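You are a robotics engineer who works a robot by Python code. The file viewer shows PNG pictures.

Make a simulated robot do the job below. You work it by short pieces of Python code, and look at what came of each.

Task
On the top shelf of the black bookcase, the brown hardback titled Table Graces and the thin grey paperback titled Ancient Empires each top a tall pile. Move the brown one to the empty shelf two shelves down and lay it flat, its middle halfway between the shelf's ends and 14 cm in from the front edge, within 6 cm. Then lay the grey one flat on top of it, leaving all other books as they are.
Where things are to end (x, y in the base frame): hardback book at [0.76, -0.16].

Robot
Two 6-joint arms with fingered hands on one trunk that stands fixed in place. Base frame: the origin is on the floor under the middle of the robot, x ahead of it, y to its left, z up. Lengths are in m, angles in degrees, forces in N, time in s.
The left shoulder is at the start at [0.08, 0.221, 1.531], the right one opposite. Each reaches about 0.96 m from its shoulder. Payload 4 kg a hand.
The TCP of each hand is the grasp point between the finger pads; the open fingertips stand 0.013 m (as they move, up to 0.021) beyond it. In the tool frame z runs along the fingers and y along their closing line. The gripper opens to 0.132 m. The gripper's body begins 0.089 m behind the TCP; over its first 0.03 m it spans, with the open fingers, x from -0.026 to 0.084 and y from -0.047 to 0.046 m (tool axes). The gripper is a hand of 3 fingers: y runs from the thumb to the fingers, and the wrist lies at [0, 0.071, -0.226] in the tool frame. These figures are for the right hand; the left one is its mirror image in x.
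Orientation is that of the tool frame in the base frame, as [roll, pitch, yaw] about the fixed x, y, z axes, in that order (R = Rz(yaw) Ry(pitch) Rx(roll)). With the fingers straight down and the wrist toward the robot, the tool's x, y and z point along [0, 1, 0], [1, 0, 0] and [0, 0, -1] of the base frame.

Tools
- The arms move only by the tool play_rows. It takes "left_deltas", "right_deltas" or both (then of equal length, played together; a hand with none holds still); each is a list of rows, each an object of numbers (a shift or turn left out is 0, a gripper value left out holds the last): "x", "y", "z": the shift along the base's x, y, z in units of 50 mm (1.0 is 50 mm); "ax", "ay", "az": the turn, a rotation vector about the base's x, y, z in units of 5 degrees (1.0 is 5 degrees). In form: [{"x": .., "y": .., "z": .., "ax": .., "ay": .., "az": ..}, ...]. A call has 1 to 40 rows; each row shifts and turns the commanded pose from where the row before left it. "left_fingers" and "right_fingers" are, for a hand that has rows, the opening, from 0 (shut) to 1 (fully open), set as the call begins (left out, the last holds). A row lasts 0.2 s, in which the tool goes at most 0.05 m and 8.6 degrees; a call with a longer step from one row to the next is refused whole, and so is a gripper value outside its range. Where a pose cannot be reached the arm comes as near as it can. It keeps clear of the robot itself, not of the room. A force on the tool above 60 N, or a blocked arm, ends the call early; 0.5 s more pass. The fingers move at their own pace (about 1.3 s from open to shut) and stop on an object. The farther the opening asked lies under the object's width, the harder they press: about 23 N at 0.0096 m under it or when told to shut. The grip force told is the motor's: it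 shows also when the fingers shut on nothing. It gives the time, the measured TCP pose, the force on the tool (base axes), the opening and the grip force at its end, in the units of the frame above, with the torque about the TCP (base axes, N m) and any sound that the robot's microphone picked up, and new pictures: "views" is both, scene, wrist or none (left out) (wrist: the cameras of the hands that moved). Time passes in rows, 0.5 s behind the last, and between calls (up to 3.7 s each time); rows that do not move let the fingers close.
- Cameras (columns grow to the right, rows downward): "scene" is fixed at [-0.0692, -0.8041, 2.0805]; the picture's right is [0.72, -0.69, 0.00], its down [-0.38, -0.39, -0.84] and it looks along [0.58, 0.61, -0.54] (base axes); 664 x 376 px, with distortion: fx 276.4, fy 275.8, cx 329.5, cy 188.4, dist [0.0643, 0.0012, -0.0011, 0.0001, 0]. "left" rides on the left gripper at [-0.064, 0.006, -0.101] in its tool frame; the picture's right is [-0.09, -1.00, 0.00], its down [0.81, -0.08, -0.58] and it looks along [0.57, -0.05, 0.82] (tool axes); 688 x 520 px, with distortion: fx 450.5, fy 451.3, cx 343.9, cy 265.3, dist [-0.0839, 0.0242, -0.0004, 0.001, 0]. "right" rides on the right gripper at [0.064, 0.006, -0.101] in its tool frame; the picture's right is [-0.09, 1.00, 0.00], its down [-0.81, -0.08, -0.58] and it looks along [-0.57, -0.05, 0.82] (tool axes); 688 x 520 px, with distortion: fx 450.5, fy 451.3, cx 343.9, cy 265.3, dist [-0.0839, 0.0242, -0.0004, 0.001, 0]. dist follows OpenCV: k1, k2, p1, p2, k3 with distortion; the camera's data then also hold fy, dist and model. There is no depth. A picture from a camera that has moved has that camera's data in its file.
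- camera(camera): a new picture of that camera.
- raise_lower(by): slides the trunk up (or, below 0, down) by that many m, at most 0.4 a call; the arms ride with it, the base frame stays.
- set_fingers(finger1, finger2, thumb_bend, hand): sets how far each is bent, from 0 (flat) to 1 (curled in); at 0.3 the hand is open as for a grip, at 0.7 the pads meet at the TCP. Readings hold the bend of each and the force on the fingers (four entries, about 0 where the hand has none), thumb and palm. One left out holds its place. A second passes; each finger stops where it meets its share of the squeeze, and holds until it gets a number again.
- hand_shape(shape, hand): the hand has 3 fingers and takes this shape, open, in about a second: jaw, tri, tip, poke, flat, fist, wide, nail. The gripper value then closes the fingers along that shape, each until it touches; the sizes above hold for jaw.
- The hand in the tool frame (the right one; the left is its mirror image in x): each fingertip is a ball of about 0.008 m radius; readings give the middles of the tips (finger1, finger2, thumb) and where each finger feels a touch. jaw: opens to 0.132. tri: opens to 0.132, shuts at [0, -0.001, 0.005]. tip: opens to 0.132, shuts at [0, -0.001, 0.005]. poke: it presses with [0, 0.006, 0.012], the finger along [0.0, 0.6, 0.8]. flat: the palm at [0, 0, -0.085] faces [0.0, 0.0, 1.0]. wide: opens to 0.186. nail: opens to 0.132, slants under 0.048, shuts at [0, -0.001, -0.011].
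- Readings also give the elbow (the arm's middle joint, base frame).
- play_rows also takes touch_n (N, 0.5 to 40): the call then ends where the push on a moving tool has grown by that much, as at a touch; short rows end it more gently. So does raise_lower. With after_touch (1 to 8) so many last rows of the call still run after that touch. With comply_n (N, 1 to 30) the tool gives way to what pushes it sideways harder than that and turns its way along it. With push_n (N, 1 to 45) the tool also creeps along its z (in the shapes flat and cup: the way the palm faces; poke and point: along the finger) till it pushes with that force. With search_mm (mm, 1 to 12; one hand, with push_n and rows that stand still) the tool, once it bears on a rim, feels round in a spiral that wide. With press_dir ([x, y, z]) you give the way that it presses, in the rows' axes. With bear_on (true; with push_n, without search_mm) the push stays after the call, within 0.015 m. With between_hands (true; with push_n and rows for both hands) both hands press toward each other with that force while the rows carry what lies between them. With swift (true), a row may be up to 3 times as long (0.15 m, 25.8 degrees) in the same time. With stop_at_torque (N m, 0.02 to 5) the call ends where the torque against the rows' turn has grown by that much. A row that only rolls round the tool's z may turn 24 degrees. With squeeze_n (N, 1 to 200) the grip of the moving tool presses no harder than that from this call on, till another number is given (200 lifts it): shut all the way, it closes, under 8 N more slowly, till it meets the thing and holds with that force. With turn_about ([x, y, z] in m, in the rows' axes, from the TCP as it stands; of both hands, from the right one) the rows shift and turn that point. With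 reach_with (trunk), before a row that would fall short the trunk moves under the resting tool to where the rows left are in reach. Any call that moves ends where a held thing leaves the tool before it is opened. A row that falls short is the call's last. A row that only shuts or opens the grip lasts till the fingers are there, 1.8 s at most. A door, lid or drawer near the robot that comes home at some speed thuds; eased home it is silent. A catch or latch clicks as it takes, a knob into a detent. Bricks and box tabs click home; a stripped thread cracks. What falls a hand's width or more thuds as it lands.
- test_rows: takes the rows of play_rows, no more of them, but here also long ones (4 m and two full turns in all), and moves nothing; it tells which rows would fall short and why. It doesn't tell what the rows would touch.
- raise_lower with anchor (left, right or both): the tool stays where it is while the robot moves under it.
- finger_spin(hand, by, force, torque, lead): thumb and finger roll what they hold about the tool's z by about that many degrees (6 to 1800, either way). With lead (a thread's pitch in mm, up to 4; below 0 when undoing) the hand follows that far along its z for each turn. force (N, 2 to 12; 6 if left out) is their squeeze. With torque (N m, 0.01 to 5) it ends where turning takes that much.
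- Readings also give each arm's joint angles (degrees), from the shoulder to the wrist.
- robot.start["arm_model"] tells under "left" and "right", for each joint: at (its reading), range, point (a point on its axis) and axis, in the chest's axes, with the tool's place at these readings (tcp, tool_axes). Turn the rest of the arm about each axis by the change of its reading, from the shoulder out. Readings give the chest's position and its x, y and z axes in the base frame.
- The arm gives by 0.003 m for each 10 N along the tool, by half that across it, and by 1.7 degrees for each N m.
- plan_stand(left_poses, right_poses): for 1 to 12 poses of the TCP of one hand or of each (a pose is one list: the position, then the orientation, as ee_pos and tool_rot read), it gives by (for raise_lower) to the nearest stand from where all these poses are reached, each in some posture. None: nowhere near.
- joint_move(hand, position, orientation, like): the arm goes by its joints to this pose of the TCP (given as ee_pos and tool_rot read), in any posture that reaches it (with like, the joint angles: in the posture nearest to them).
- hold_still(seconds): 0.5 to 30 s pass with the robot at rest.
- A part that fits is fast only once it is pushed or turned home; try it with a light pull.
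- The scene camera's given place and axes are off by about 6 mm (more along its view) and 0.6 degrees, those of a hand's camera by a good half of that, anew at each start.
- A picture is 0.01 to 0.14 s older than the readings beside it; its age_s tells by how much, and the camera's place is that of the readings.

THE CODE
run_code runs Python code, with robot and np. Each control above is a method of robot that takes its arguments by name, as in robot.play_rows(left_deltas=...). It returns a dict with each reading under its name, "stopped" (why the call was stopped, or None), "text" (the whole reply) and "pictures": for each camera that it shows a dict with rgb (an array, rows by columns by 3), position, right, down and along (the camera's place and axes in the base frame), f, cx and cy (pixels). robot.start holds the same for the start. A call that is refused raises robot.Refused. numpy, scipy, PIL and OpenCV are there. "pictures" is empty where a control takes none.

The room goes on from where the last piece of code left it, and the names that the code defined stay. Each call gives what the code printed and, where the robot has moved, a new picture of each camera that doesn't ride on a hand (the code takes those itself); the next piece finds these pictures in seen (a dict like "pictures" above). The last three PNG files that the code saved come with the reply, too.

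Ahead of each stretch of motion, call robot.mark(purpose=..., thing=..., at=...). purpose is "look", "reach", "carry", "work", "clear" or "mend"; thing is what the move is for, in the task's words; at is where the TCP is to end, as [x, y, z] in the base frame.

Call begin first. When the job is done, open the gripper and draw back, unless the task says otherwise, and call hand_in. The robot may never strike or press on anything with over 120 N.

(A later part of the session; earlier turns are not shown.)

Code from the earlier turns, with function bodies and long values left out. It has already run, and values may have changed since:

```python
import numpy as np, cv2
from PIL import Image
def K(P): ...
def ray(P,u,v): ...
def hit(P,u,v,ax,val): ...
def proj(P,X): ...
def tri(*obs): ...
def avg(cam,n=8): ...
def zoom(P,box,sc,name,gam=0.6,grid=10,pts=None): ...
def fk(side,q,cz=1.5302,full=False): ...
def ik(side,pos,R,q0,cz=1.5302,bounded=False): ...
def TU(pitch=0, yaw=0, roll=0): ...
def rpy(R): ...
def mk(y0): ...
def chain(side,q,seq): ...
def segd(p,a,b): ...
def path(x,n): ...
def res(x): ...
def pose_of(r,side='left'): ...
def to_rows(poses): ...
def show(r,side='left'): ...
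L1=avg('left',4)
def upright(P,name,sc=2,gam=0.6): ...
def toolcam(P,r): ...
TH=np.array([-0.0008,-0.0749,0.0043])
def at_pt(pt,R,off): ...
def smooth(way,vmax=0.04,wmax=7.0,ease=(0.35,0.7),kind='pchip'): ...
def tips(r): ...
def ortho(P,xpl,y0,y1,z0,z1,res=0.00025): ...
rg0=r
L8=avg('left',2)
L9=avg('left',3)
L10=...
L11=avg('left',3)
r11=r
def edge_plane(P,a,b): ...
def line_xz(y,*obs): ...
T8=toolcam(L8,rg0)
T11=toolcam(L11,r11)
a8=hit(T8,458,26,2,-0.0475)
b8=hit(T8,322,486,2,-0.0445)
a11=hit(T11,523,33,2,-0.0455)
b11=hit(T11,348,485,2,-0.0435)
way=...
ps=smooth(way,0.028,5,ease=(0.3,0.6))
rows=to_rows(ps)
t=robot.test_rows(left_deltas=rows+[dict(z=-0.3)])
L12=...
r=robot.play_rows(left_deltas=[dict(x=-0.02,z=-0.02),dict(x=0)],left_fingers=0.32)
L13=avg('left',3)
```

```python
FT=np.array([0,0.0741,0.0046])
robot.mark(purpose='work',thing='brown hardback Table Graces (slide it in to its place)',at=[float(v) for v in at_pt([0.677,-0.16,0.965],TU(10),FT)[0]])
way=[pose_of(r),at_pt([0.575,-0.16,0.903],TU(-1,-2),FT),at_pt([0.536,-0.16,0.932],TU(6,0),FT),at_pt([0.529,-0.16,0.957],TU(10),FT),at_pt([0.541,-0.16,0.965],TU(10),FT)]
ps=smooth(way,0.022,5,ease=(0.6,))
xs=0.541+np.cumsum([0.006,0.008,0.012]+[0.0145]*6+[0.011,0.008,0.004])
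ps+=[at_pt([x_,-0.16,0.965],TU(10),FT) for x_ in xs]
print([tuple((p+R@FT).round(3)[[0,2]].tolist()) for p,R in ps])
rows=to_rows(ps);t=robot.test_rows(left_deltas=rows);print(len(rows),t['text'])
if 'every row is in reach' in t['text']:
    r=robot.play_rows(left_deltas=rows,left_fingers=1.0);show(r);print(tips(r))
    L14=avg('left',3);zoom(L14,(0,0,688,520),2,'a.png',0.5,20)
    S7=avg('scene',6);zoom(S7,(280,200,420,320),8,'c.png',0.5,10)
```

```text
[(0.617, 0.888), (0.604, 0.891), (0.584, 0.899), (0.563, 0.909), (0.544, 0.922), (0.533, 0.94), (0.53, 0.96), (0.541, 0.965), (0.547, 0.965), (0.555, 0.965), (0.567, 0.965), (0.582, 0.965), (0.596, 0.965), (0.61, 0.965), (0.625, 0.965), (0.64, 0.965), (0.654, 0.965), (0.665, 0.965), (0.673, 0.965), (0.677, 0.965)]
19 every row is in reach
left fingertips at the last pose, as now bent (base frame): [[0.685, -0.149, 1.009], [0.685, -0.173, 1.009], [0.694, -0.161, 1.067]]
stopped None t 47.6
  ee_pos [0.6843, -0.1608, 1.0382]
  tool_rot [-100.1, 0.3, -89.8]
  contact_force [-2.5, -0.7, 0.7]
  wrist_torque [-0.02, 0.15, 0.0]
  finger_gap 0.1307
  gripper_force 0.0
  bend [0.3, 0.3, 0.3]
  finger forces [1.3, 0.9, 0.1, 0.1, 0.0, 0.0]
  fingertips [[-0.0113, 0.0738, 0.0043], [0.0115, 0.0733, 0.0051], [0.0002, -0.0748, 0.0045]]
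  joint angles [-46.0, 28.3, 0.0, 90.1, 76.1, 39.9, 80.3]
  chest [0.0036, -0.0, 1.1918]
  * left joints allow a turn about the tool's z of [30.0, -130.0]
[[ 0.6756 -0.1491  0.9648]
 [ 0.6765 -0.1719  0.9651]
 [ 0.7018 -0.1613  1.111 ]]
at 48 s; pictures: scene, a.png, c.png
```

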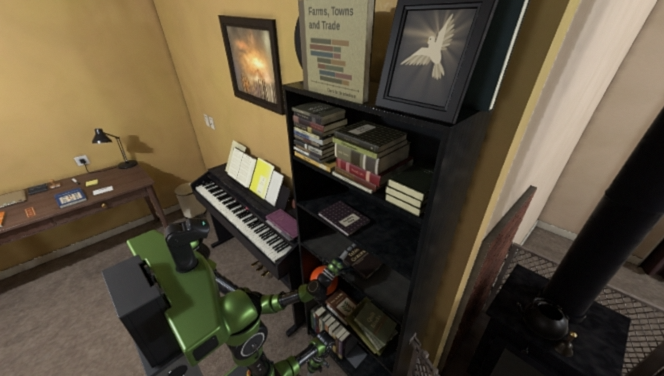

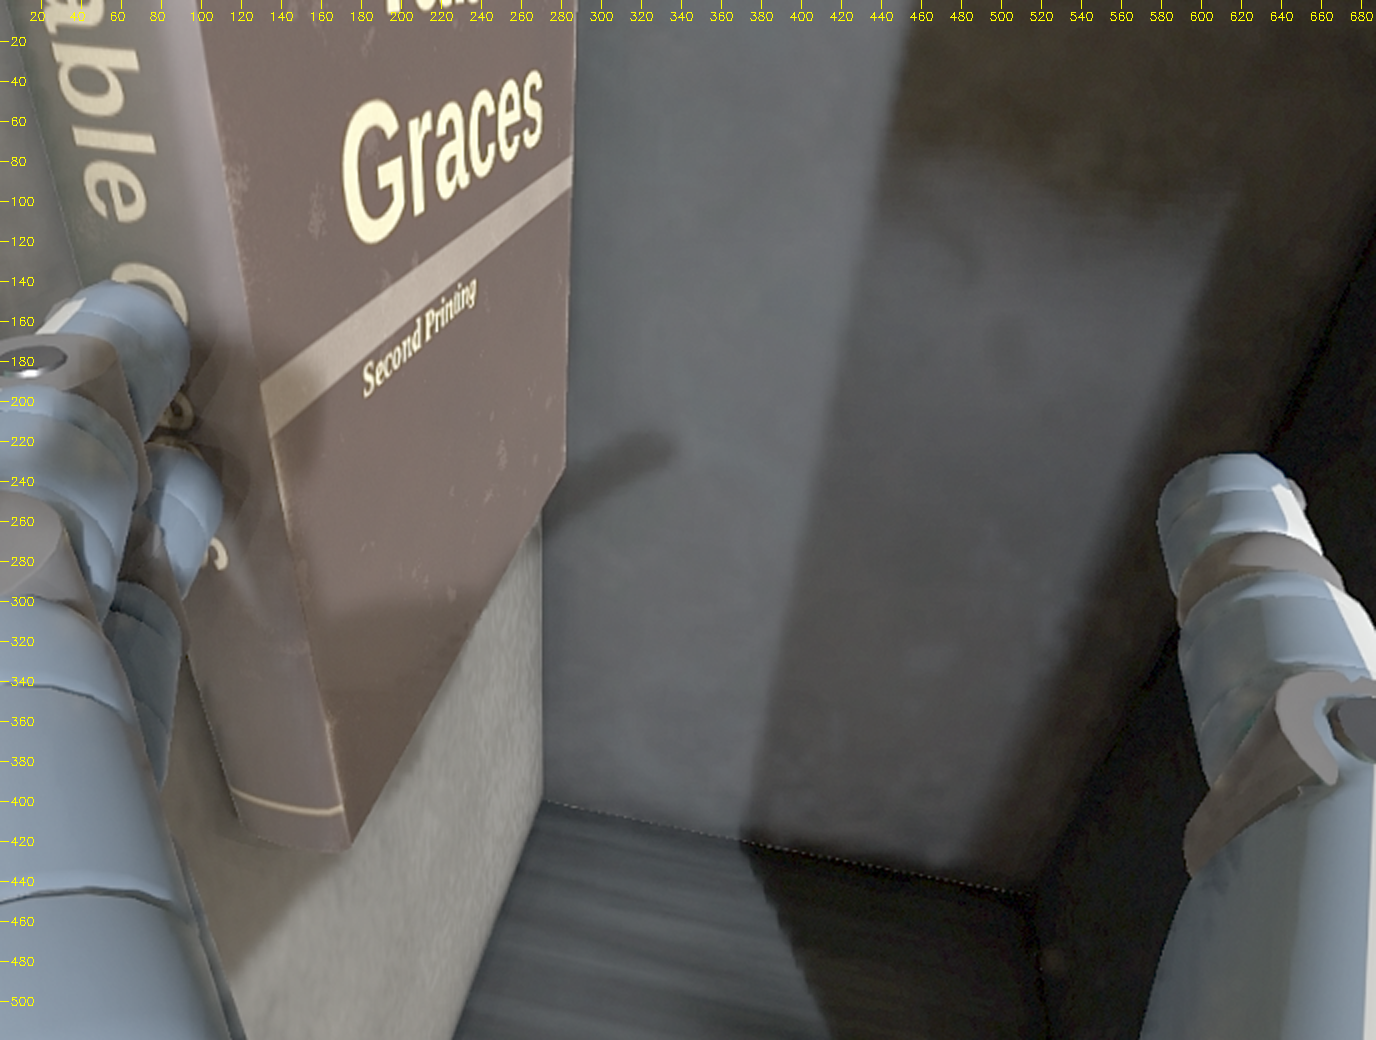

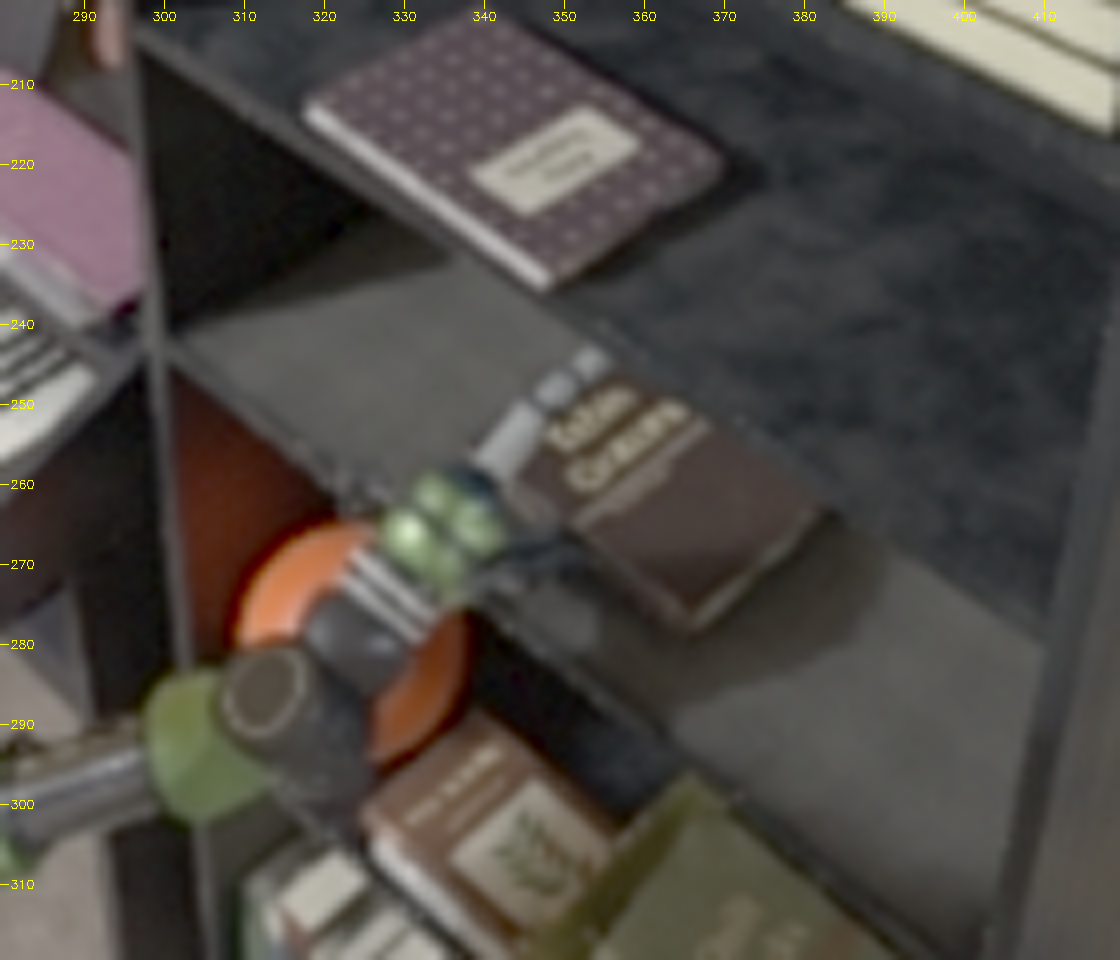

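```python
print('brown TFR,TBR',hit(L14,174,424,2,0.977),hit(L14,282,233,2,0.977),'spine top',hit(L14,100,0,2,0.977),'back edge',hit(L14,287,0,2,0.977),'shelf back right',hit(L14,270.5,399,2,0.951))
c=1.29
chain('left',np.array(r['left_joint angles']),[('back',[0.56,-0.16,1.06],TU(10),1.19),('u1',[0.51,-0.14,1.15],TU(12,3),1.19),('u2',[0.5,-0.07,1.35],TU(15,8),1.19),('u3',[0.5,0.09,1.62],TU(18,12),1.19),
('gdrag',[0.635,0.06,1.69],TU(42,10),c),('gdrag end',[0.58,0.06,1.685],TU(42,10),c),('gdrag end0',[0.58,0.06,1.685],TU(42,0),c),('gpinch',[0.605,0.06,1.73],TU(0,10),c),('gpinch0',[0.605,0.06,1.73],TU(0,0),c),('gout',[0.48,0.04,1.74],TU(0,0),c),('gm',[0.48,-0.05,1.5],TU(0,0),c),('gm2',[0.48,-0.12,1.3],TU(5,0),c),('gm3',[0.5,-0.16,1.1],TU(10,0),c),('glow',[0.665,-0.16,1.0],TU(15,0),c),('gpush',[0.69,-0.16,1.06],TU(10,0),c)])
way=[pose_of(r),(np.array([0.60,-0.16,1.05]),TU(10)),(np.array([0.53,-0.15,1.11]),TU(11,2)),(np.array([0.505,-0.12,1.24]),TU(13,5)),(np.array([0.50,-0.04,1.43]),TU(16,9)),(np.array([0.50,0.09,1.62]),TU(18,12))]
ps=smooth(way,0.045,6,ease=(0.3,0.65));rows=to_rows(ps);t=robot.test_rows(left_deltas=rows);print(len(rows),t['text'])
if 'every row is in reach' in t['text']:
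    robot.mark(purpose='reach',thing='grey paperback Ancient Empires',at=[0.50,0.09,1.72])
    r=robot.play_rows(left_deltas=rows,left_fingers=1.0);show(r)
    if r['stopped'] is None:
        r=robot.raise_lower(by=0.10);show(r)
    G1=avg('left',4);zoom(G1,(0,0,688,520),2,'a.png',0.6,20);rG1=r
    S8=avg('scene',8);zoom(S8,(280,90,400,180),10,'c.png',0.55,10)
```

```text
brown TFR,TBR [ 0.6831 -0.2571  0.977 ] [ 0.8372 -0.2561  0.977 ] spine top [ 0.687  -0.1087  0.977 ] back edge [ 0.8382 -0.1171  0.977 ] shelf back right [ 0.8877 -0.5002  0.951 ]
   back 1.19 [-57.  19.   0. 109.  82.  47.  64.] 0.0 elbow [0.17 0.09 0.85] wrist [ 0.33 -0.16  1.03]
   u1 1.19 [-62.  25.   0. 120.  92.  53.  40.] 0.0 elbow [0.17 0.05 0.87] wrist [ 0.27 -0.15  1.13]
   u2 1.19 [-60.  54.   0. 124. 111.  64.   2.] 0.0 elbow [ 0.24 -0.06  1.  ] wrist [ 0.27 -0.1   1.34]
   u3 1.19 [-44. 100.   0. 103. 129.  82. -19.] 0.0 elbow [ 0.34 -0.03  1.29] wrist [0.27 0.04 1.62]
   gdrag 1.29 [-30. 109.   0.  68. 140.  90.   2.] 0.0 elbow [0.38 0.05 1.45] wrist [0.42 0.02 1.79]
   gdrag end 1.29 [-35. 108.   0.  78. 135.  96.  -4.] 0.0 elbow [0.37 0.02 1.44] wrist [0.37 0.02 1.78]
   gdrag end0 1.29 [-29. 108.   0.  82. 150. 100.  -5.] 0.0 elbow [0.38 0.05 1.44] wrist [0.37 0.06 1.78]
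   gpinch 1.29 [-33.  88.   0. 100. 141.  56.  -7.] 0.0 elbow [0.39 0.01 1.32] wrist [0.38 0.02 1.66]
   gpinch0 1.29 [-28.  88.   0. 104. 155.  61.  -7.] 0.0 elbow [0.41 0.04 1.32] wrist [0.38 0.06 1.66]
   gout 1.29 [-46.  93.   0. 114. 144.  71. -20.] 0.0 elbow [ 0.34 -0.05  1.35] wrist [0.25 0.04 1.67]
   gm 1.29 [-57.  51.   0. 134. 126.  53.  -6.] 0.0 elbow [ 0.25 -0.04  1.09] wrist [ 0.25 -0.05  1.43]
   gm2 1.29 [-64.  24.   0. 128.  94.  47.  34.] 0.0 elbow [0.16 0.05 0.96] wrist [ 0.25 -0.12  1.25]
   gm3 1.29 [-64.  11.   0. 109.  73.  55.  72.] 0.0 elbow [0.13 0.12 0.93] wrist [ 0.27 -0.16  1.07]
   glow 1.29 [-48.  22.   0.  80.  67.  47.  97.] 0.0 elbow [0.2  0.09 0.96] wrist [ 0.43 -0.16  0.99]
   gpush 1.29 [-45.  26.   0.  81.  64.  44.  97.] 0.0 elbow [0.22 0.08 0.97] wrist [ 0.46 -0.16  1.03]
19 every row is in reach
left fingertips at the last pose, as now bent (base frame): [[0.481, 0.097, 1.549], [0.486, 0.074, 1.549], [0.527, 0.096, 1.691]]
stopped None t 52.8
  ee_pos [0.5004, 0.089, 1.6223]
  tool_rot [-108.0, -0.3, -78.3]
  contact_force [-0.6, -0.1, -0.1]
  wrist_torque [-0.03, 0.01, -0.01]
  finger_gap 0.1307
  gripper_force 0.0
  bend [0.3, 0.3, 0.3]
  finger forces [0.0, 0.0, 0.1, 0.0, 0.0, 0.0]
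  fingertips [[-0.0113, 0.0738, 0.0043], [0.0115, 0.0733, 0.0051], [0.0002, -0.0748, 0.0045]]
  joint angles [-43.7, 100.2, 0.0, 103.8, 129.6, 82.4, -19.5]
  chest [0.0039, 0.0001, 1.1918]
  * left joints allow a turn about the tool's z of [50.0, -110.0]
stopped None t 54.6
  ee_pos [0.5021, 0.0884, 1.7209]
  tool_rot [-108.0, -0.2, -78.3]
  contact_force [0.2, 0.0, -0.7]
  wrist_torque [-0.03, -0.02, -0.03]
  finger_gap 0.1307
  gripper_force 0.1
  bend [0.3, 0.3, 0.3]
  finger forces [0.0, 0.1, 0.0, 0.2, 0.0, 0.1]
  fingertips [[-0.0113, 0.0738, 0.0043], [0.0115, 0.0733, 0.0051], [0.0002, -0.0748, 0.0045]]
  joint angles [-43.8, 100.1, 0.0, 103.8, 129.5, 82.4, -19.4]
  chest [0.0039, -0.0009, 1.2918]
at 55 s; pictures: scene, a.png, c.png
```

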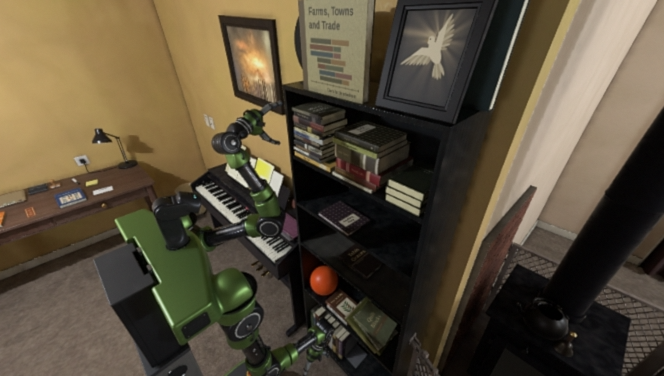

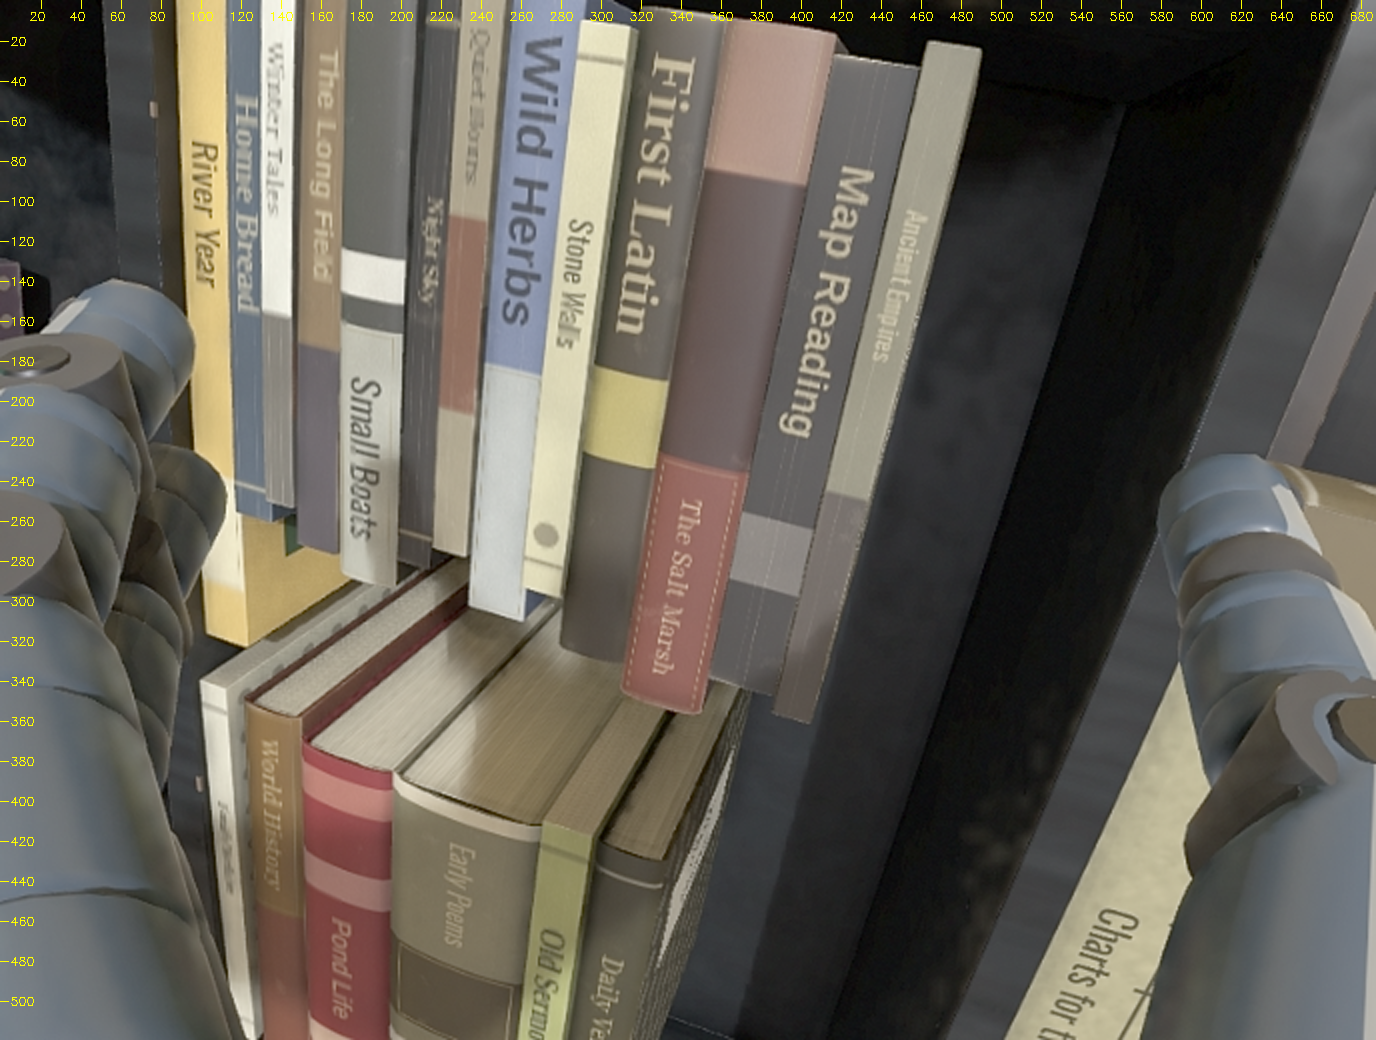

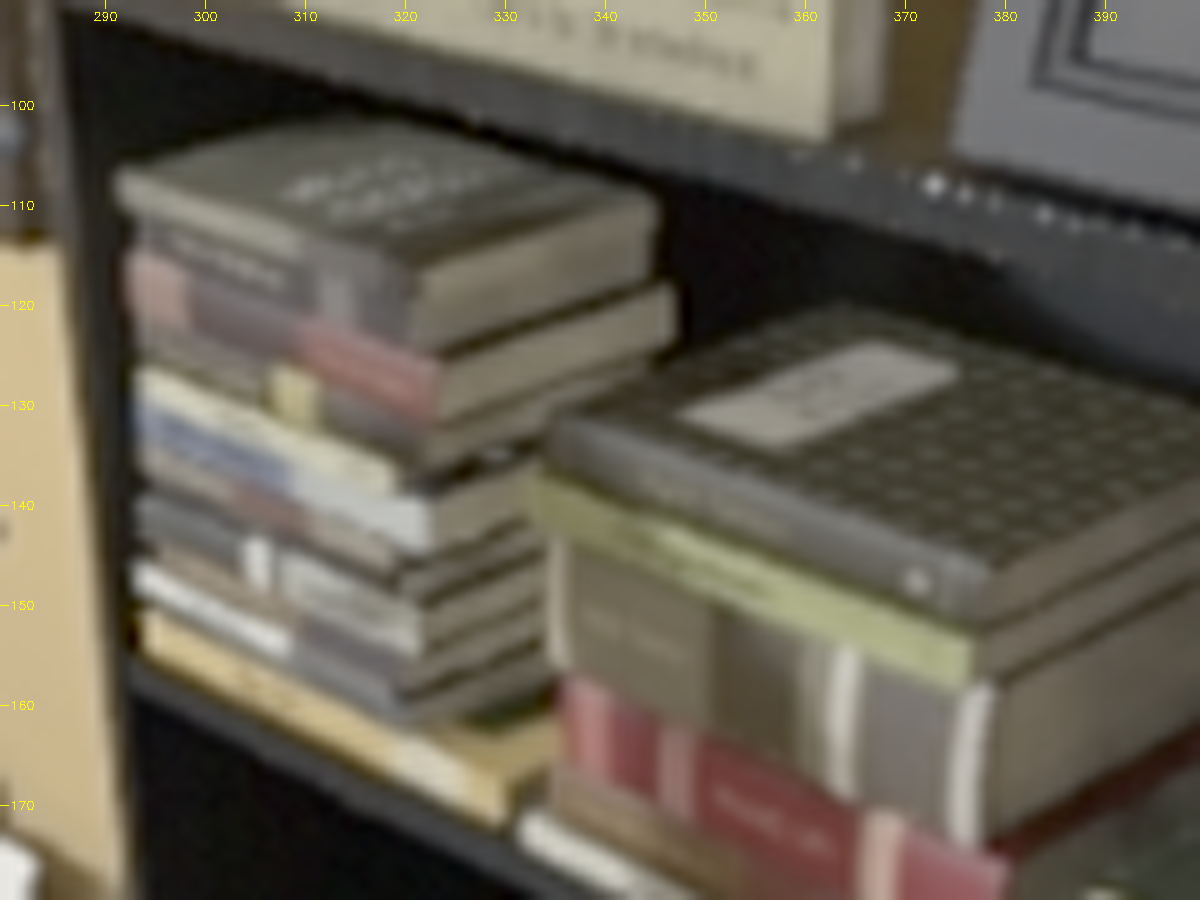

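```python
obs={'grey TFL':((490,24),(291.3,106.5)),'grey BFL':((463,20),(291.3,109.7)),'grey TFR':((404,361),(321,116.3)),'map BFR':((355,338),(320.7,125)),'salt TFR':((351,355),(323.3,126)),'salt BFR':((310,345),(323.3,132.5)),'herbs TFR':((261,310),(322.3,140)),'herbs BFR':((234,303),(322.3,145)),'yel TFR':((122,322),(329.5,168.5)),'yel BFR':((102,316),(329.5,172))}
for k,(a,b) in obs.items():
    print(k,*tri((G1,*a),(S8,*b)))
print('green TFL via hand views',tri((G1,296,417),(L1,364,15)))
print('dv TFL',tri((G1,333,429),(L1,419,36.5)))
for x_ in (0.622,0.628,0.634):
    print(x_,[hit(G1,*uv,0,x_).round(4) for uv in [(490,24),(463,20),(404,361),(386,355),(459,33),(417,27),(387,347)]])
print('top board',hit(G1,672,0,0,0.62),hit(G1,472,519,0,0.62))
for z in (1.735,1.74,1.745):print(z,[hit(S8,*uv,2,z).round(3) for uv in [(291.3,106.5),(321,116.3),(345.2,109.3)]])
print(G1['position'])
```

```text
grey TFL [0.6248 0.1588 1.7359] [0.0058, 0.0058]
grey BFL [0.6236 0.1586 1.7234] [0.0063, 0.0063]
grey TFR [ 0.628  -0.0263  1.7369] [0.0042, 0.0042]
map BFR [ 0.6299 -0.0223  1.7026] [0.0057, 0.0057]
salt TFR [ 0.631  -0.0362  1.7021] [0.0057, 0.0057]
salt BFR [ 0.63   -0.0373  1.6751] [0.0049, 0.0049]
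herbs TFR [ 0.6352 -0.0254  1.6373] [0.0039, 0.0039]
herbs BFR [ 0.6345 -0.0262  1.6165] [0.0046, 0.0046]
yel TFR [ 0.6326 -0.0713  1.5241] [0.0034, 0.0034]
yel BFR [ 0.632  -0.0714  1.5066] [0.0025, 0.0025]
green TFL via hand views (array([ 0.62  , -0.0882,  1.6807]), [0.0, 0.0])
dv TFL (array([ 0.6272, -0.0946,  1.7059]), [0.0003, 0.0003])
0.622 [array([0.622 , 0.1606, 1.7414]), array([0.622 , 0.1605, 1.7294]), array([ 0.622 , -0.0207,  1.7411]), array([ 0.622 , -0.0203,  1.7299]), array([0.622 , 0.1549, 1.7289]), array([0.622 , 0.1547, 1.7095]), array([ 0.622 , -0.0147,  1.7294])]
0.628 [array([0.628 , 0.1614, 1.7413]), array([0.628 , 0.1612, 1.7289]), array([ 0.628 , -0.0247,  1.741 ]), array([ 0.628 , -0.0243,  1.7295]), array([0.628 , 0.1556, 1.7285]), array([0.628 , 0.1553, 1.7086]), array([ 0.628 , -0.0185,  1.7289])]
0.634 [array([0.634 , 0.1621, 1.7412]), array([0.634 , 0.162 , 1.7285]), array([ 0.634 , -0.0287,  1.7408]), array([ 0.634 , -0.0282,  1.7291]), array([0.634 , 0.1562, 1.728 ]), array([0.634 , 0.1559, 1.7076]), array([ 0.634 , -0.0224,  1.7285])]
top board [0.62   0.1801 1.8096] [ 0.62   -0.1249  1.8118]
1.735 [array([0.616, 0.144, 1.735]), array([ 0.623, -0.032,  1.735]), array([ 0.752, -0.036,  1.735])]
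1.74 [array([0.606, 0.131, 1.74 ]), array([ 0.613, -0.043,  1.74 ]), array([ 0.74 , -0.047,  1.74 ])]
1.745 [array([0.596, 0.117, 1.745]), array([ 0.603, -0.054,  1.745]), array([ 0.728, -0.058,  1.745])]
[0.3931 0.1312 1.7457]
at 55 s; pictures: none, as the robot has not moved
```

```python
way=[pose_of(r),at_pt([0.59,0.078,1.772],TU(33,9),TH),at_pt([0.655,0.071,1.764],TU(39,7),TH),at_pt([0.686,0.0695,1.758],TU(39,7),TH)]
ps=smooth(way,0.03,6)
for p,R in ps: print((p+R@TH).round(3),(p+R@FT).round(3),(p+R@np.array([0,-0.069,-0.047])).round(3))
rows=to_rows(ps);t=robot.test_rows(left_deltas=rows);print(t['text'])
if 'every row is in reach' in t['text']:
    robot.mark(purpose='reach',thing='grey paperback Ancient Empires',at=[float(v) for v in at_pt([0.686,0.0695,1.749],TU(39,7),TH)[0]])
    r=robot.play_rows(left_deltas=rows);show(r);print(tips(r))
    G2=avg('left',3);upright(G2,'a.png')
    if r['stopped'] is None:
        r=robot.play_rows(left_deltas=[dict(z=-0.06)]*6,touch_n=3);show(r);print(tips(r))
        G3=avg('left',3);upright(G3,'b.png')
```

```text
[0.529 0.095 1.791] [0.484 0.084 1.649] [0.479 0.084 1.801]
[0.534 0.093 1.789] [0.485 0.082 1.648] [0.485 0.082 1.801]
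[0.546 0.089 1.784] [0.488 0.076 1.648] [0.498 0.079 1.799]
[0.568 0.082 1.777] [0.497 0.069 1.647] [0.521 0.074 1.797]
[0.598 0.077 1.771] [0.516 0.063 1.647] [0.553 0.069 1.794]
[0.629 0.073 1.767] [0.539 0.061 1.648] [0.585 0.067 1.793]
[0.658 0.071 1.764] [0.565 0.059 1.648] [0.615 0.065 1.791]
[0.677 0.07  1.76 ] [0.584 0.058 1.644] [0.634 0.064 1.788]
[0.686 0.07  1.758] [0.593 0.057 1.642] [0.643 0.063 1.786]
every row is in reach
left fingertips at the last pose, as now bent (base frame): [[0.591, 0.07, 1.642], [0.594, 0.046, 1.642], [0.684, 0.07, 1.759]]
stopped None t 56.7
  ee_pos [0.6347, 0.0637, 1.7015]
  tool_rot [-128.9, -0.2, -82.6]
  contact_force [-1.1, -0.6, -0.3]
  wrist_torque [-0.01, 0.0, -0.03]
  finger_gap 0.1307
  gripper_force 0.1
  bend [0.3, 0.3, 0.3]
  finger forces [0.1, 0.0, 0.0, 0.1, 0.0, 0.0]
  fingertips [[-0.0113, 0.0738, 0.0043], [0.0115, 0.0733, 0.0051], [0.0002, -0.0748, 0.0045]]
  joint angles [-28.9, 108.3, 0.0, 72.1, 143.8, 89.1, 0.0]
  chest [0.004, -0.0006, 1.2918]
  * left joints allow a turn about the tool's z of [20.0, -80.0]
[[0.5906 0.0692 1.6413]
 [0.5945 0.0467 1.6413]
 [0.6848 0.0702 1.7569]]
stopped stopped in row 6 (left hand): the force on the tool changed by as much as was asked; the commanded pose now lies on the row's line, as far along as the tool got t 58.7
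  ee_pos [0.6334, 0.064, 1.6886]
  tool_rot [-128.3, -0.2, -82.7]
  contact_force [0.0, 0.4, 3.9]
  wrist_torque [0.03, -0.17, 0.0]
  finger_gap 0.1316
  gripper_force 0.0
  bend [0.3, 0.3, 0.25]
  finger forces [0.0, 0.0, 0.0, 0.0, 3.6, 0.0]
  fingertips [[-0.0113, 0.0738, 0.0043], [0.0115, 0.0733, 0.0051], [0.0001, -0.0767, 0.0034]]
  joint angles [-29.0, 105.9, 0.0, 75.9, 143.7, 89.6, -0.8]
  chest [0.0037, -0.0005, 1.2918]
  * left joints allow a turn about the tool's z of [20.0, -90.0]
  * stopped in row 6 (left hand) the force on the tool changed by as much as was asked; the commanded pose now lies on the row's line, as far along as the tool got
[[0.59   0.0696 1.628 ]
 [0.5938 0.0471 1.628 ]
 [0.6832 0.0705 1.7467]]
at 59 s; pictures: scene, a.png, b.png
```

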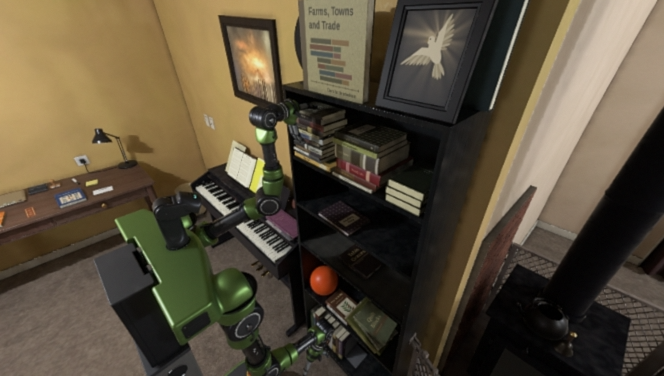

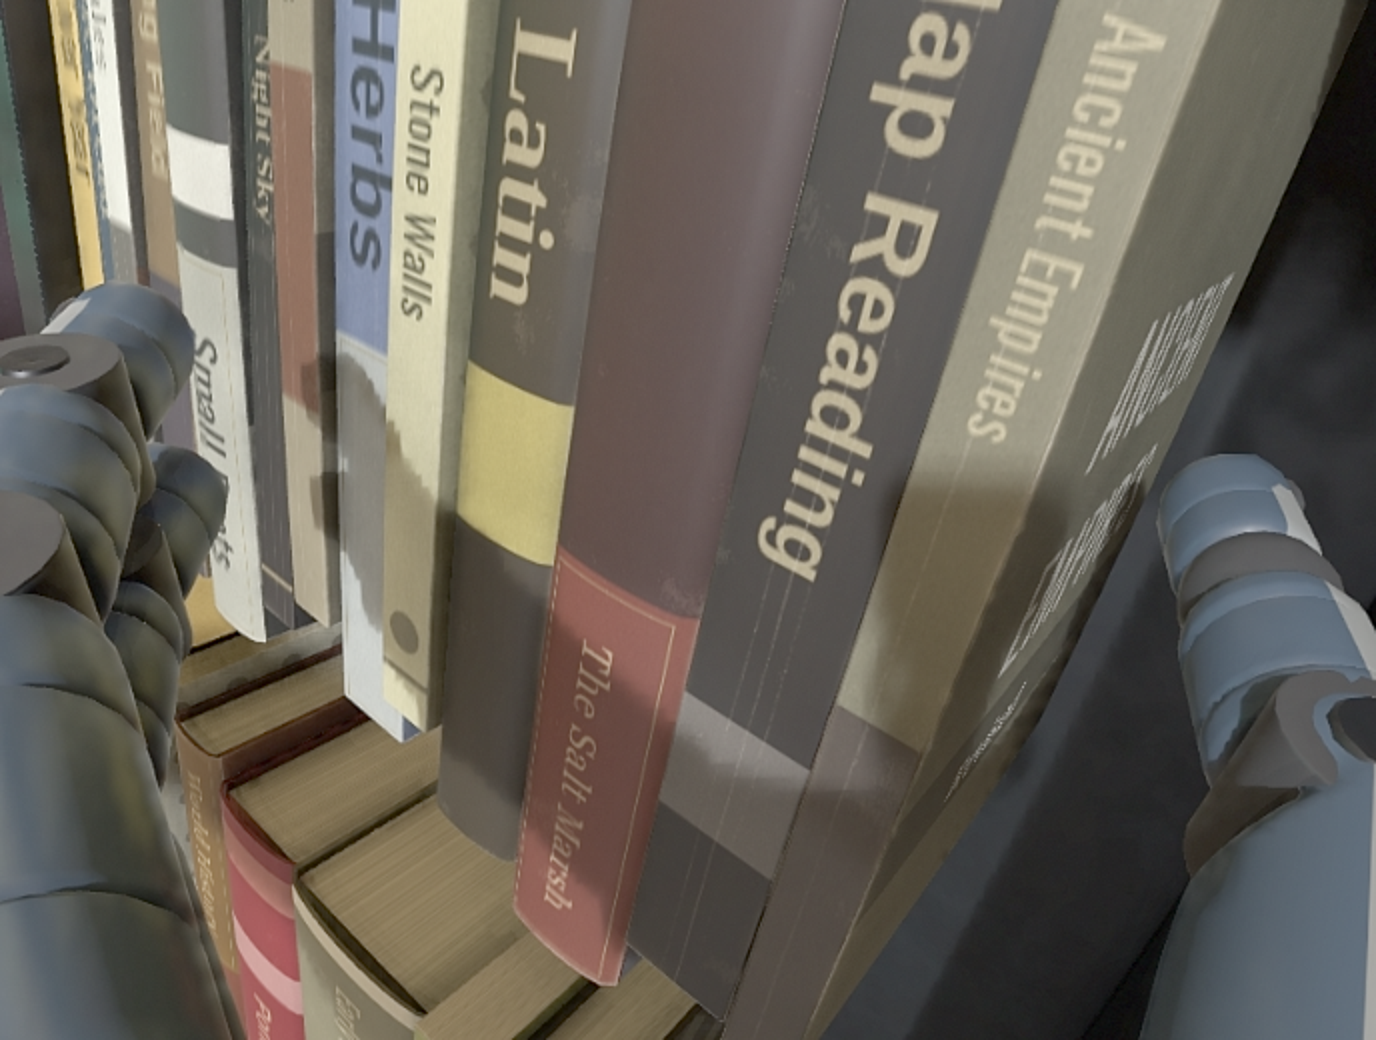

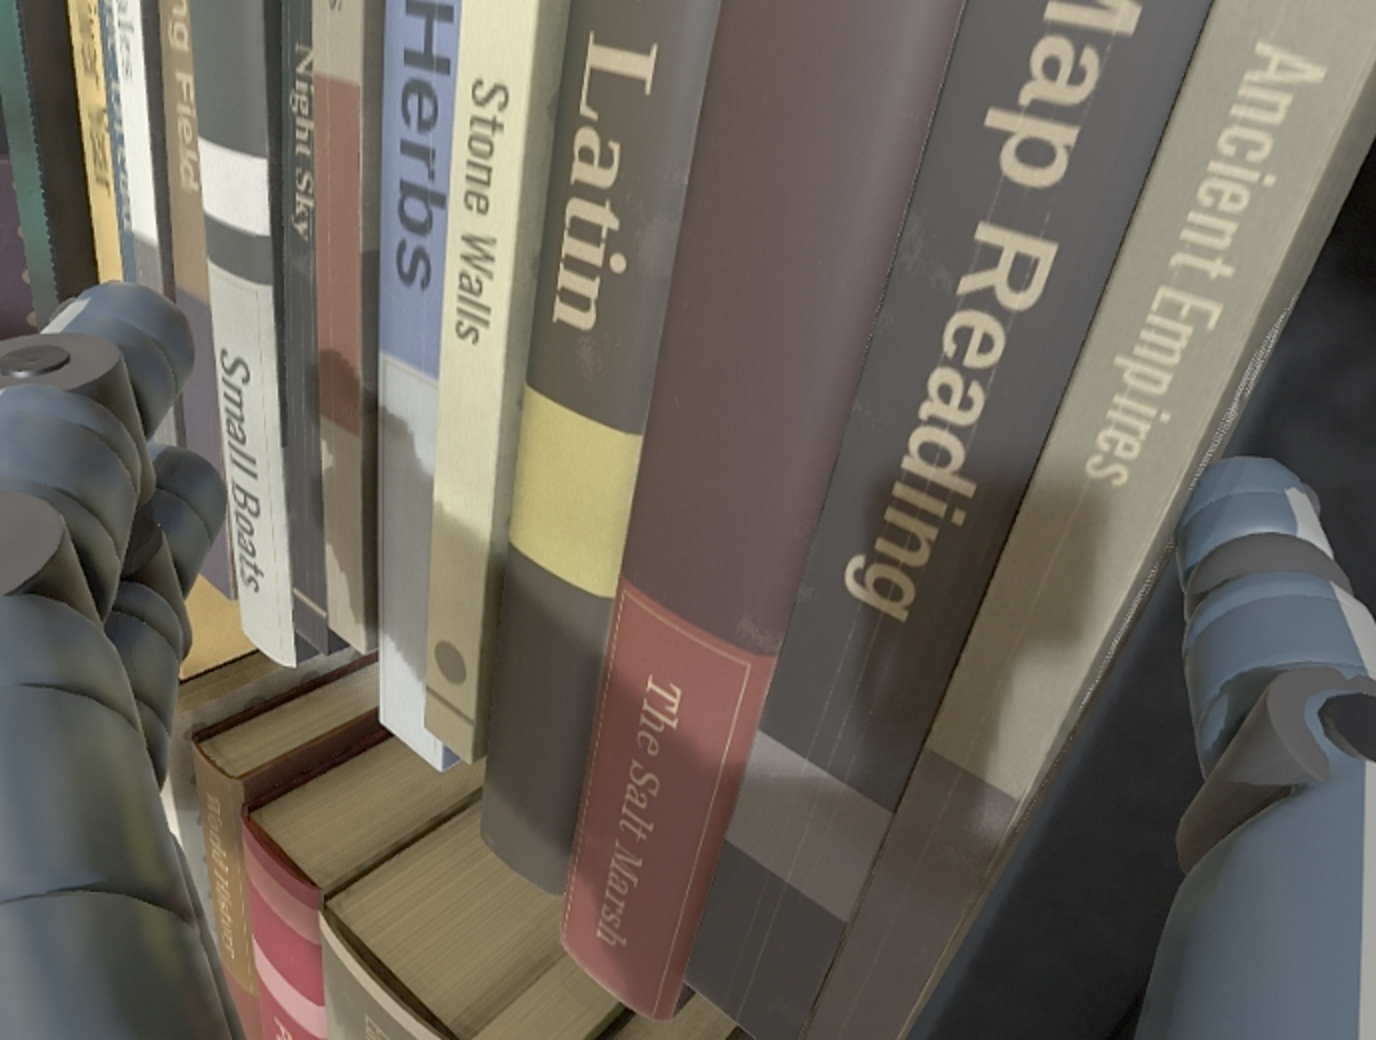

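```python
F={'grey bound bot':((412.5,244.5),(838,706),(926,750)),'grey bound top':((433,250),(922,752),(1020,800)),'grey A':((452,104),(1103,15),(1255,42)),'map band':((407,264),(810,770),(893,813)),'map band low':((371,256),(687,692),(758,733)),'salt':((374,236),(698,619),(773,656)),'dot':((272.5,267),(404,632),(449,662))}
GX={}
for k,(a,b,c_) in F.items():
    X,e=tri((G1,*a),(G2,b[0]/2-.25,b[1]/2-.25),(G3,c_[0]/2-.25,c_[1]/2-.25));GX[k]=X;print(k,X,e)
robot.mark(purpose='work',thing='grey paperback Ancient Empires (draw it out over the pile edge)',at=[0.586,0.064,1.685])
r=robot.play_rows(left_deltas=[dict(z=-0.045),dict(z=-0.045),dict(x=-0.04)]+[dict(x=-0.075)]*4);show(r);print(tips(r))
G4=avg('left',3)
zoom(G4,(0,0,688,520),2,'a.png',0.6,0,pts=proj(G4,list(GX.values())))
Image.fromarray(np.vstack([ortho(P_,0.624,-0.05,0.18,1.67,1.75) for P_ in (G1,G3,G4)])).save('b.png')
```

```text
grey bound bot [0.6308 0.0482 1.7296] [0.0003, 0.0008, 0.0009]
grey bound top [0.6319 0.0478 1.7412] [0.0003, 0.0009, 0.0011]
grey A [0.6286 0.1245 1.7334] [0.0008, 0.0005, 0.0012]
map band [0.6316 0.036  1.7288] [0.0002, 0.0009, 0.001]
map band low [0.6322 0.0349 1.7076] [0.0001, 0.0008, 0.0009]
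salt [0.6323 0.0474 1.7068] [0.0004, 0.0009, 0.0011]
dot [0.6272 0.0136 1.6497] [0.0003, 0.0009, 0.001]
stopped None t 60.7
  ee_pos [0.6169, 0.0643, 1.6867]
  tool_rot [-128.1, -0.1, -82.8]
  contact_force [2.8, 0.3, 10.9]
  wrist_torque [0.07, -0.35, -0.05]
  finger_gap 0.1316
  gripper_force 0.1
  bend [0.3, 0.3, 0.28]
  finger forces [0.0, 0.0, 0.0, 0.1, 10.8, 0.0]
  fingertips [[-0.0113, 0.0738, 0.0043], [0.0115, 0.0733, 0.0051], [-0.0002, -0.0772, 0.0034]]
  joint angles [-30.1, 105.3, 0.0, 79.0, 142.6, 91.5, -2.5]
  chest [0.0035, -0.0008, 1.2919]
  * left joints allow a turn about the tool's z of [20.0, -80.0]
[[0.5737 0.0701 1.626 ]
 [0.5775 0.0476 1.6259]
 [0.6668 0.0709 1.7454]]
at 61 s; pictures: scene, a.png, b.png
```

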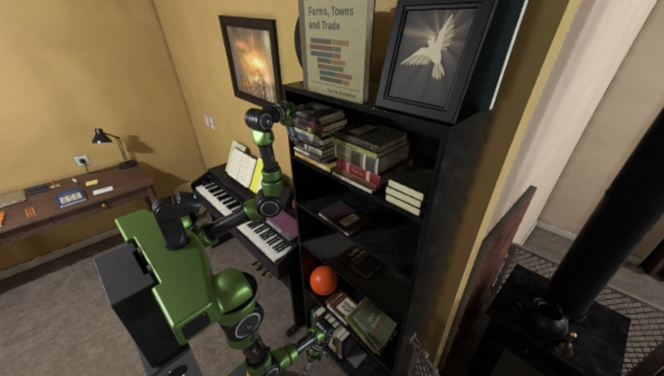

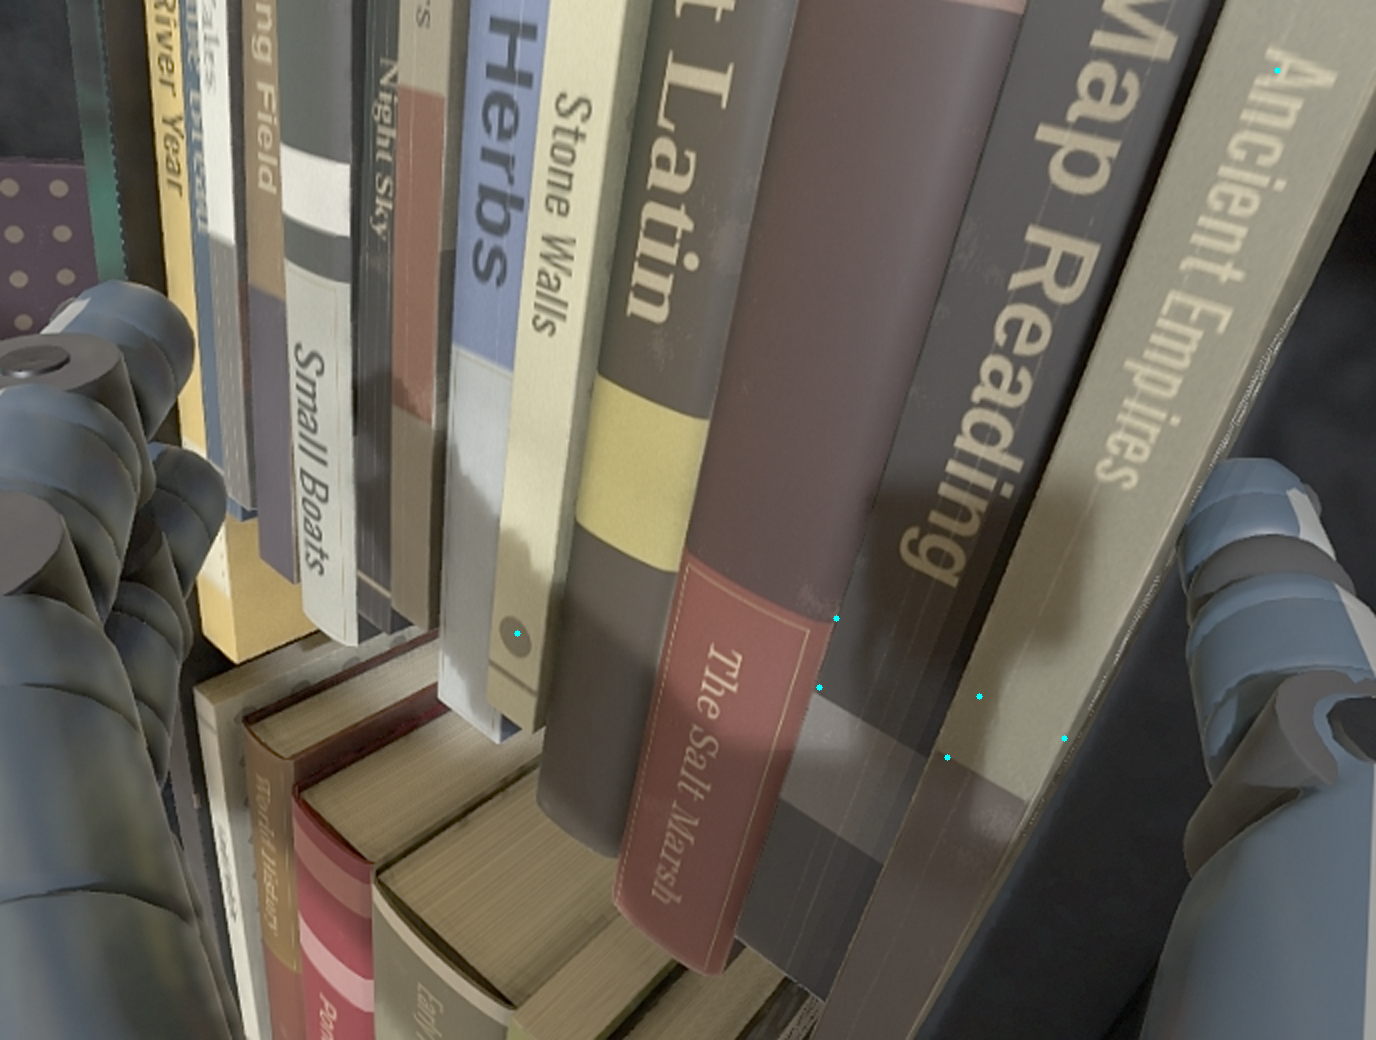

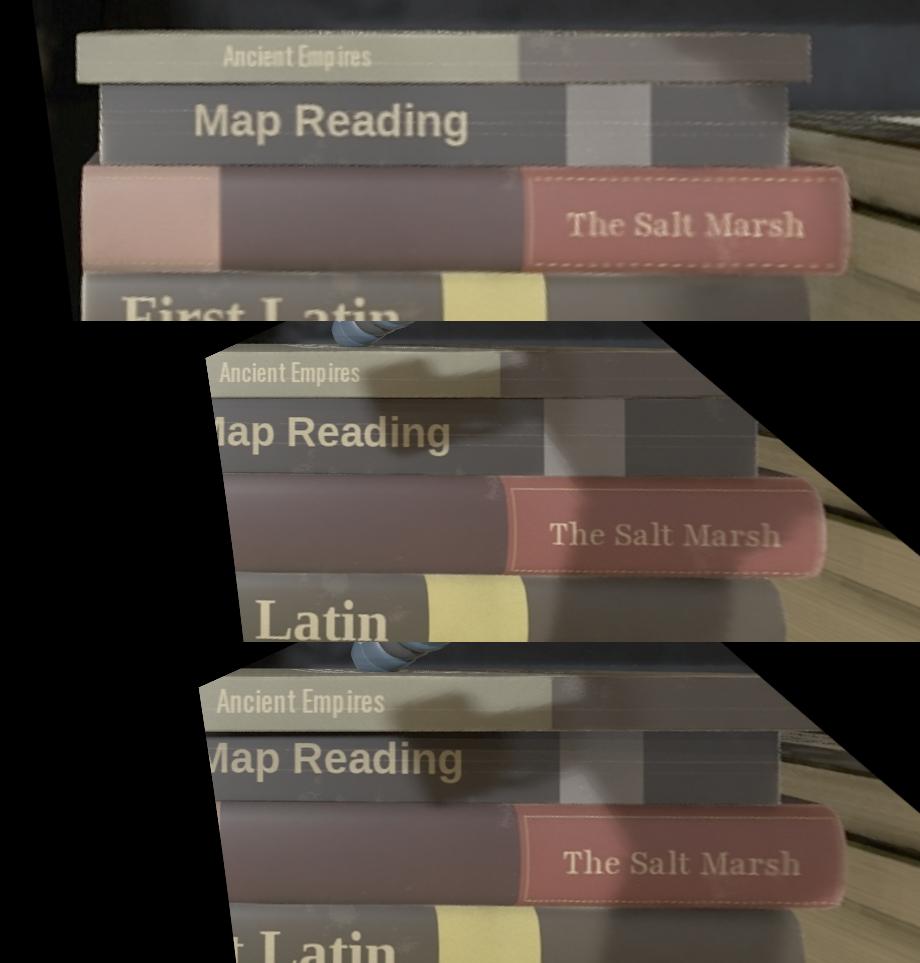

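```python
p,R=pose_of(r)
ps=[(p+np.array([-d,0,0]),R) for d in np.cumsum([0,0.003,0.005,0.006,0.006,0.006,0.005])]
pe=ps[-1][0]
ps+=[(pe+np.array([0,0,dz]),R) for dz in (0.003,0.010,0.019)]
ps+=smooth([ps[-1],(np.array([0.592,0.066,1.722]),TU(26,6)),(np.array([0.590,0.068,1.733]),TU(12,4))],0.015,6.5,ease=(0.7,))[1:]
for p_,R_ in ps: print((p_+R_@TH).round(3),(p_+R_@FT).round(3))
rows=to_rows(ps);t=robot.test_rows(left_deltas=rows);print(len(rows),t['text'])
if 'every row is in reach' in t['text']:
    r=robot.play_rows(left_deltas=rows);show(r);print(tips(r))
    G5=avg('left',3);zoom(G5,(0,0,688,520),2,'a.png',0.6,20,pts=proj(G5,list(GX.values())))
    S9=avg('scene',6);zoom(S9,(270,90,390,180),10,'c.png',0.55,10)
```

```text
[0.666 0.071 1.743] [0.575 0.059 1.626]
[0.663 0.071 1.743] [0.572 0.059 1.626]
[0.658 0.071 1.743] [0.567 0.059 1.626]
[0.652 0.071 1.743] [0.561 0.059 1.626]
[0.646 0.071 1.743] [0.555 0.059 1.626]
[0.64  0.071 1.743] [0.549 0.059 1.626]
[0.635 0.071 1.743] [0.544 0.059 1.626]
[0.635 0.071 1.746] [0.544 0.059 1.629]
[0.635 0.071 1.753] [0.544 0.059 1.636]
[0.635 0.071 1.762] [0.544 0.059 1.645]
[0.634 0.071 1.772] [0.552 0.06  1.648]
[0.63  0.071 1.784] [0.561 0.062 1.652]
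[0.624 0.07  1.794] [0.569 0.064 1.655]
[0.616 0.07  1.801] [0.575 0.066 1.658]
[0.61  0.07  1.805] [0.579 0.067 1.66 ]
14 every row is in reach
left fingertips at the last pose, as now bent (base frame): [[0.578, 0.078, 1.657], [0.58, 0.054, 1.657], [0.61, 0.068, 1.805]]
stopped None t 64.2
  ee_pos [0.5902, 0.0669, 1.7302]
  tool_rot [-103.1, 0.3, -85.9]
  contact_force [0.8, -0.5, -0.4]
  wrist_torque [-0.02, -0.01, -0.01]
  finger_gap 0.1316
  gripper_force 0.0
  bend [0.3, 0.3, 0.3]
  finger forces [0.0, 0.0, 0.0, 0.1, 0.0, 0.0]
  fingertips [[-0.0113, 0.0738, 0.0043], [0.0115, 0.0733, 0.0051], [0.0003, -0.0748, 0.0033]]
  joint angles [-32.0, 96.4, 0.0, 98.0, 147.2, 74.8, -9.0]
  chest [0.004, -0.0006, 1.2918]
  * left joints allow a turn about the tool's z of [20.0, -110.0]
[[0.5769 0.0777 1.6574]
 [0.5794 0.055  1.6576]
 [0.6104 0.0677 1.8023]]
at 64 s; pictures: scene, a.png, c.png
```

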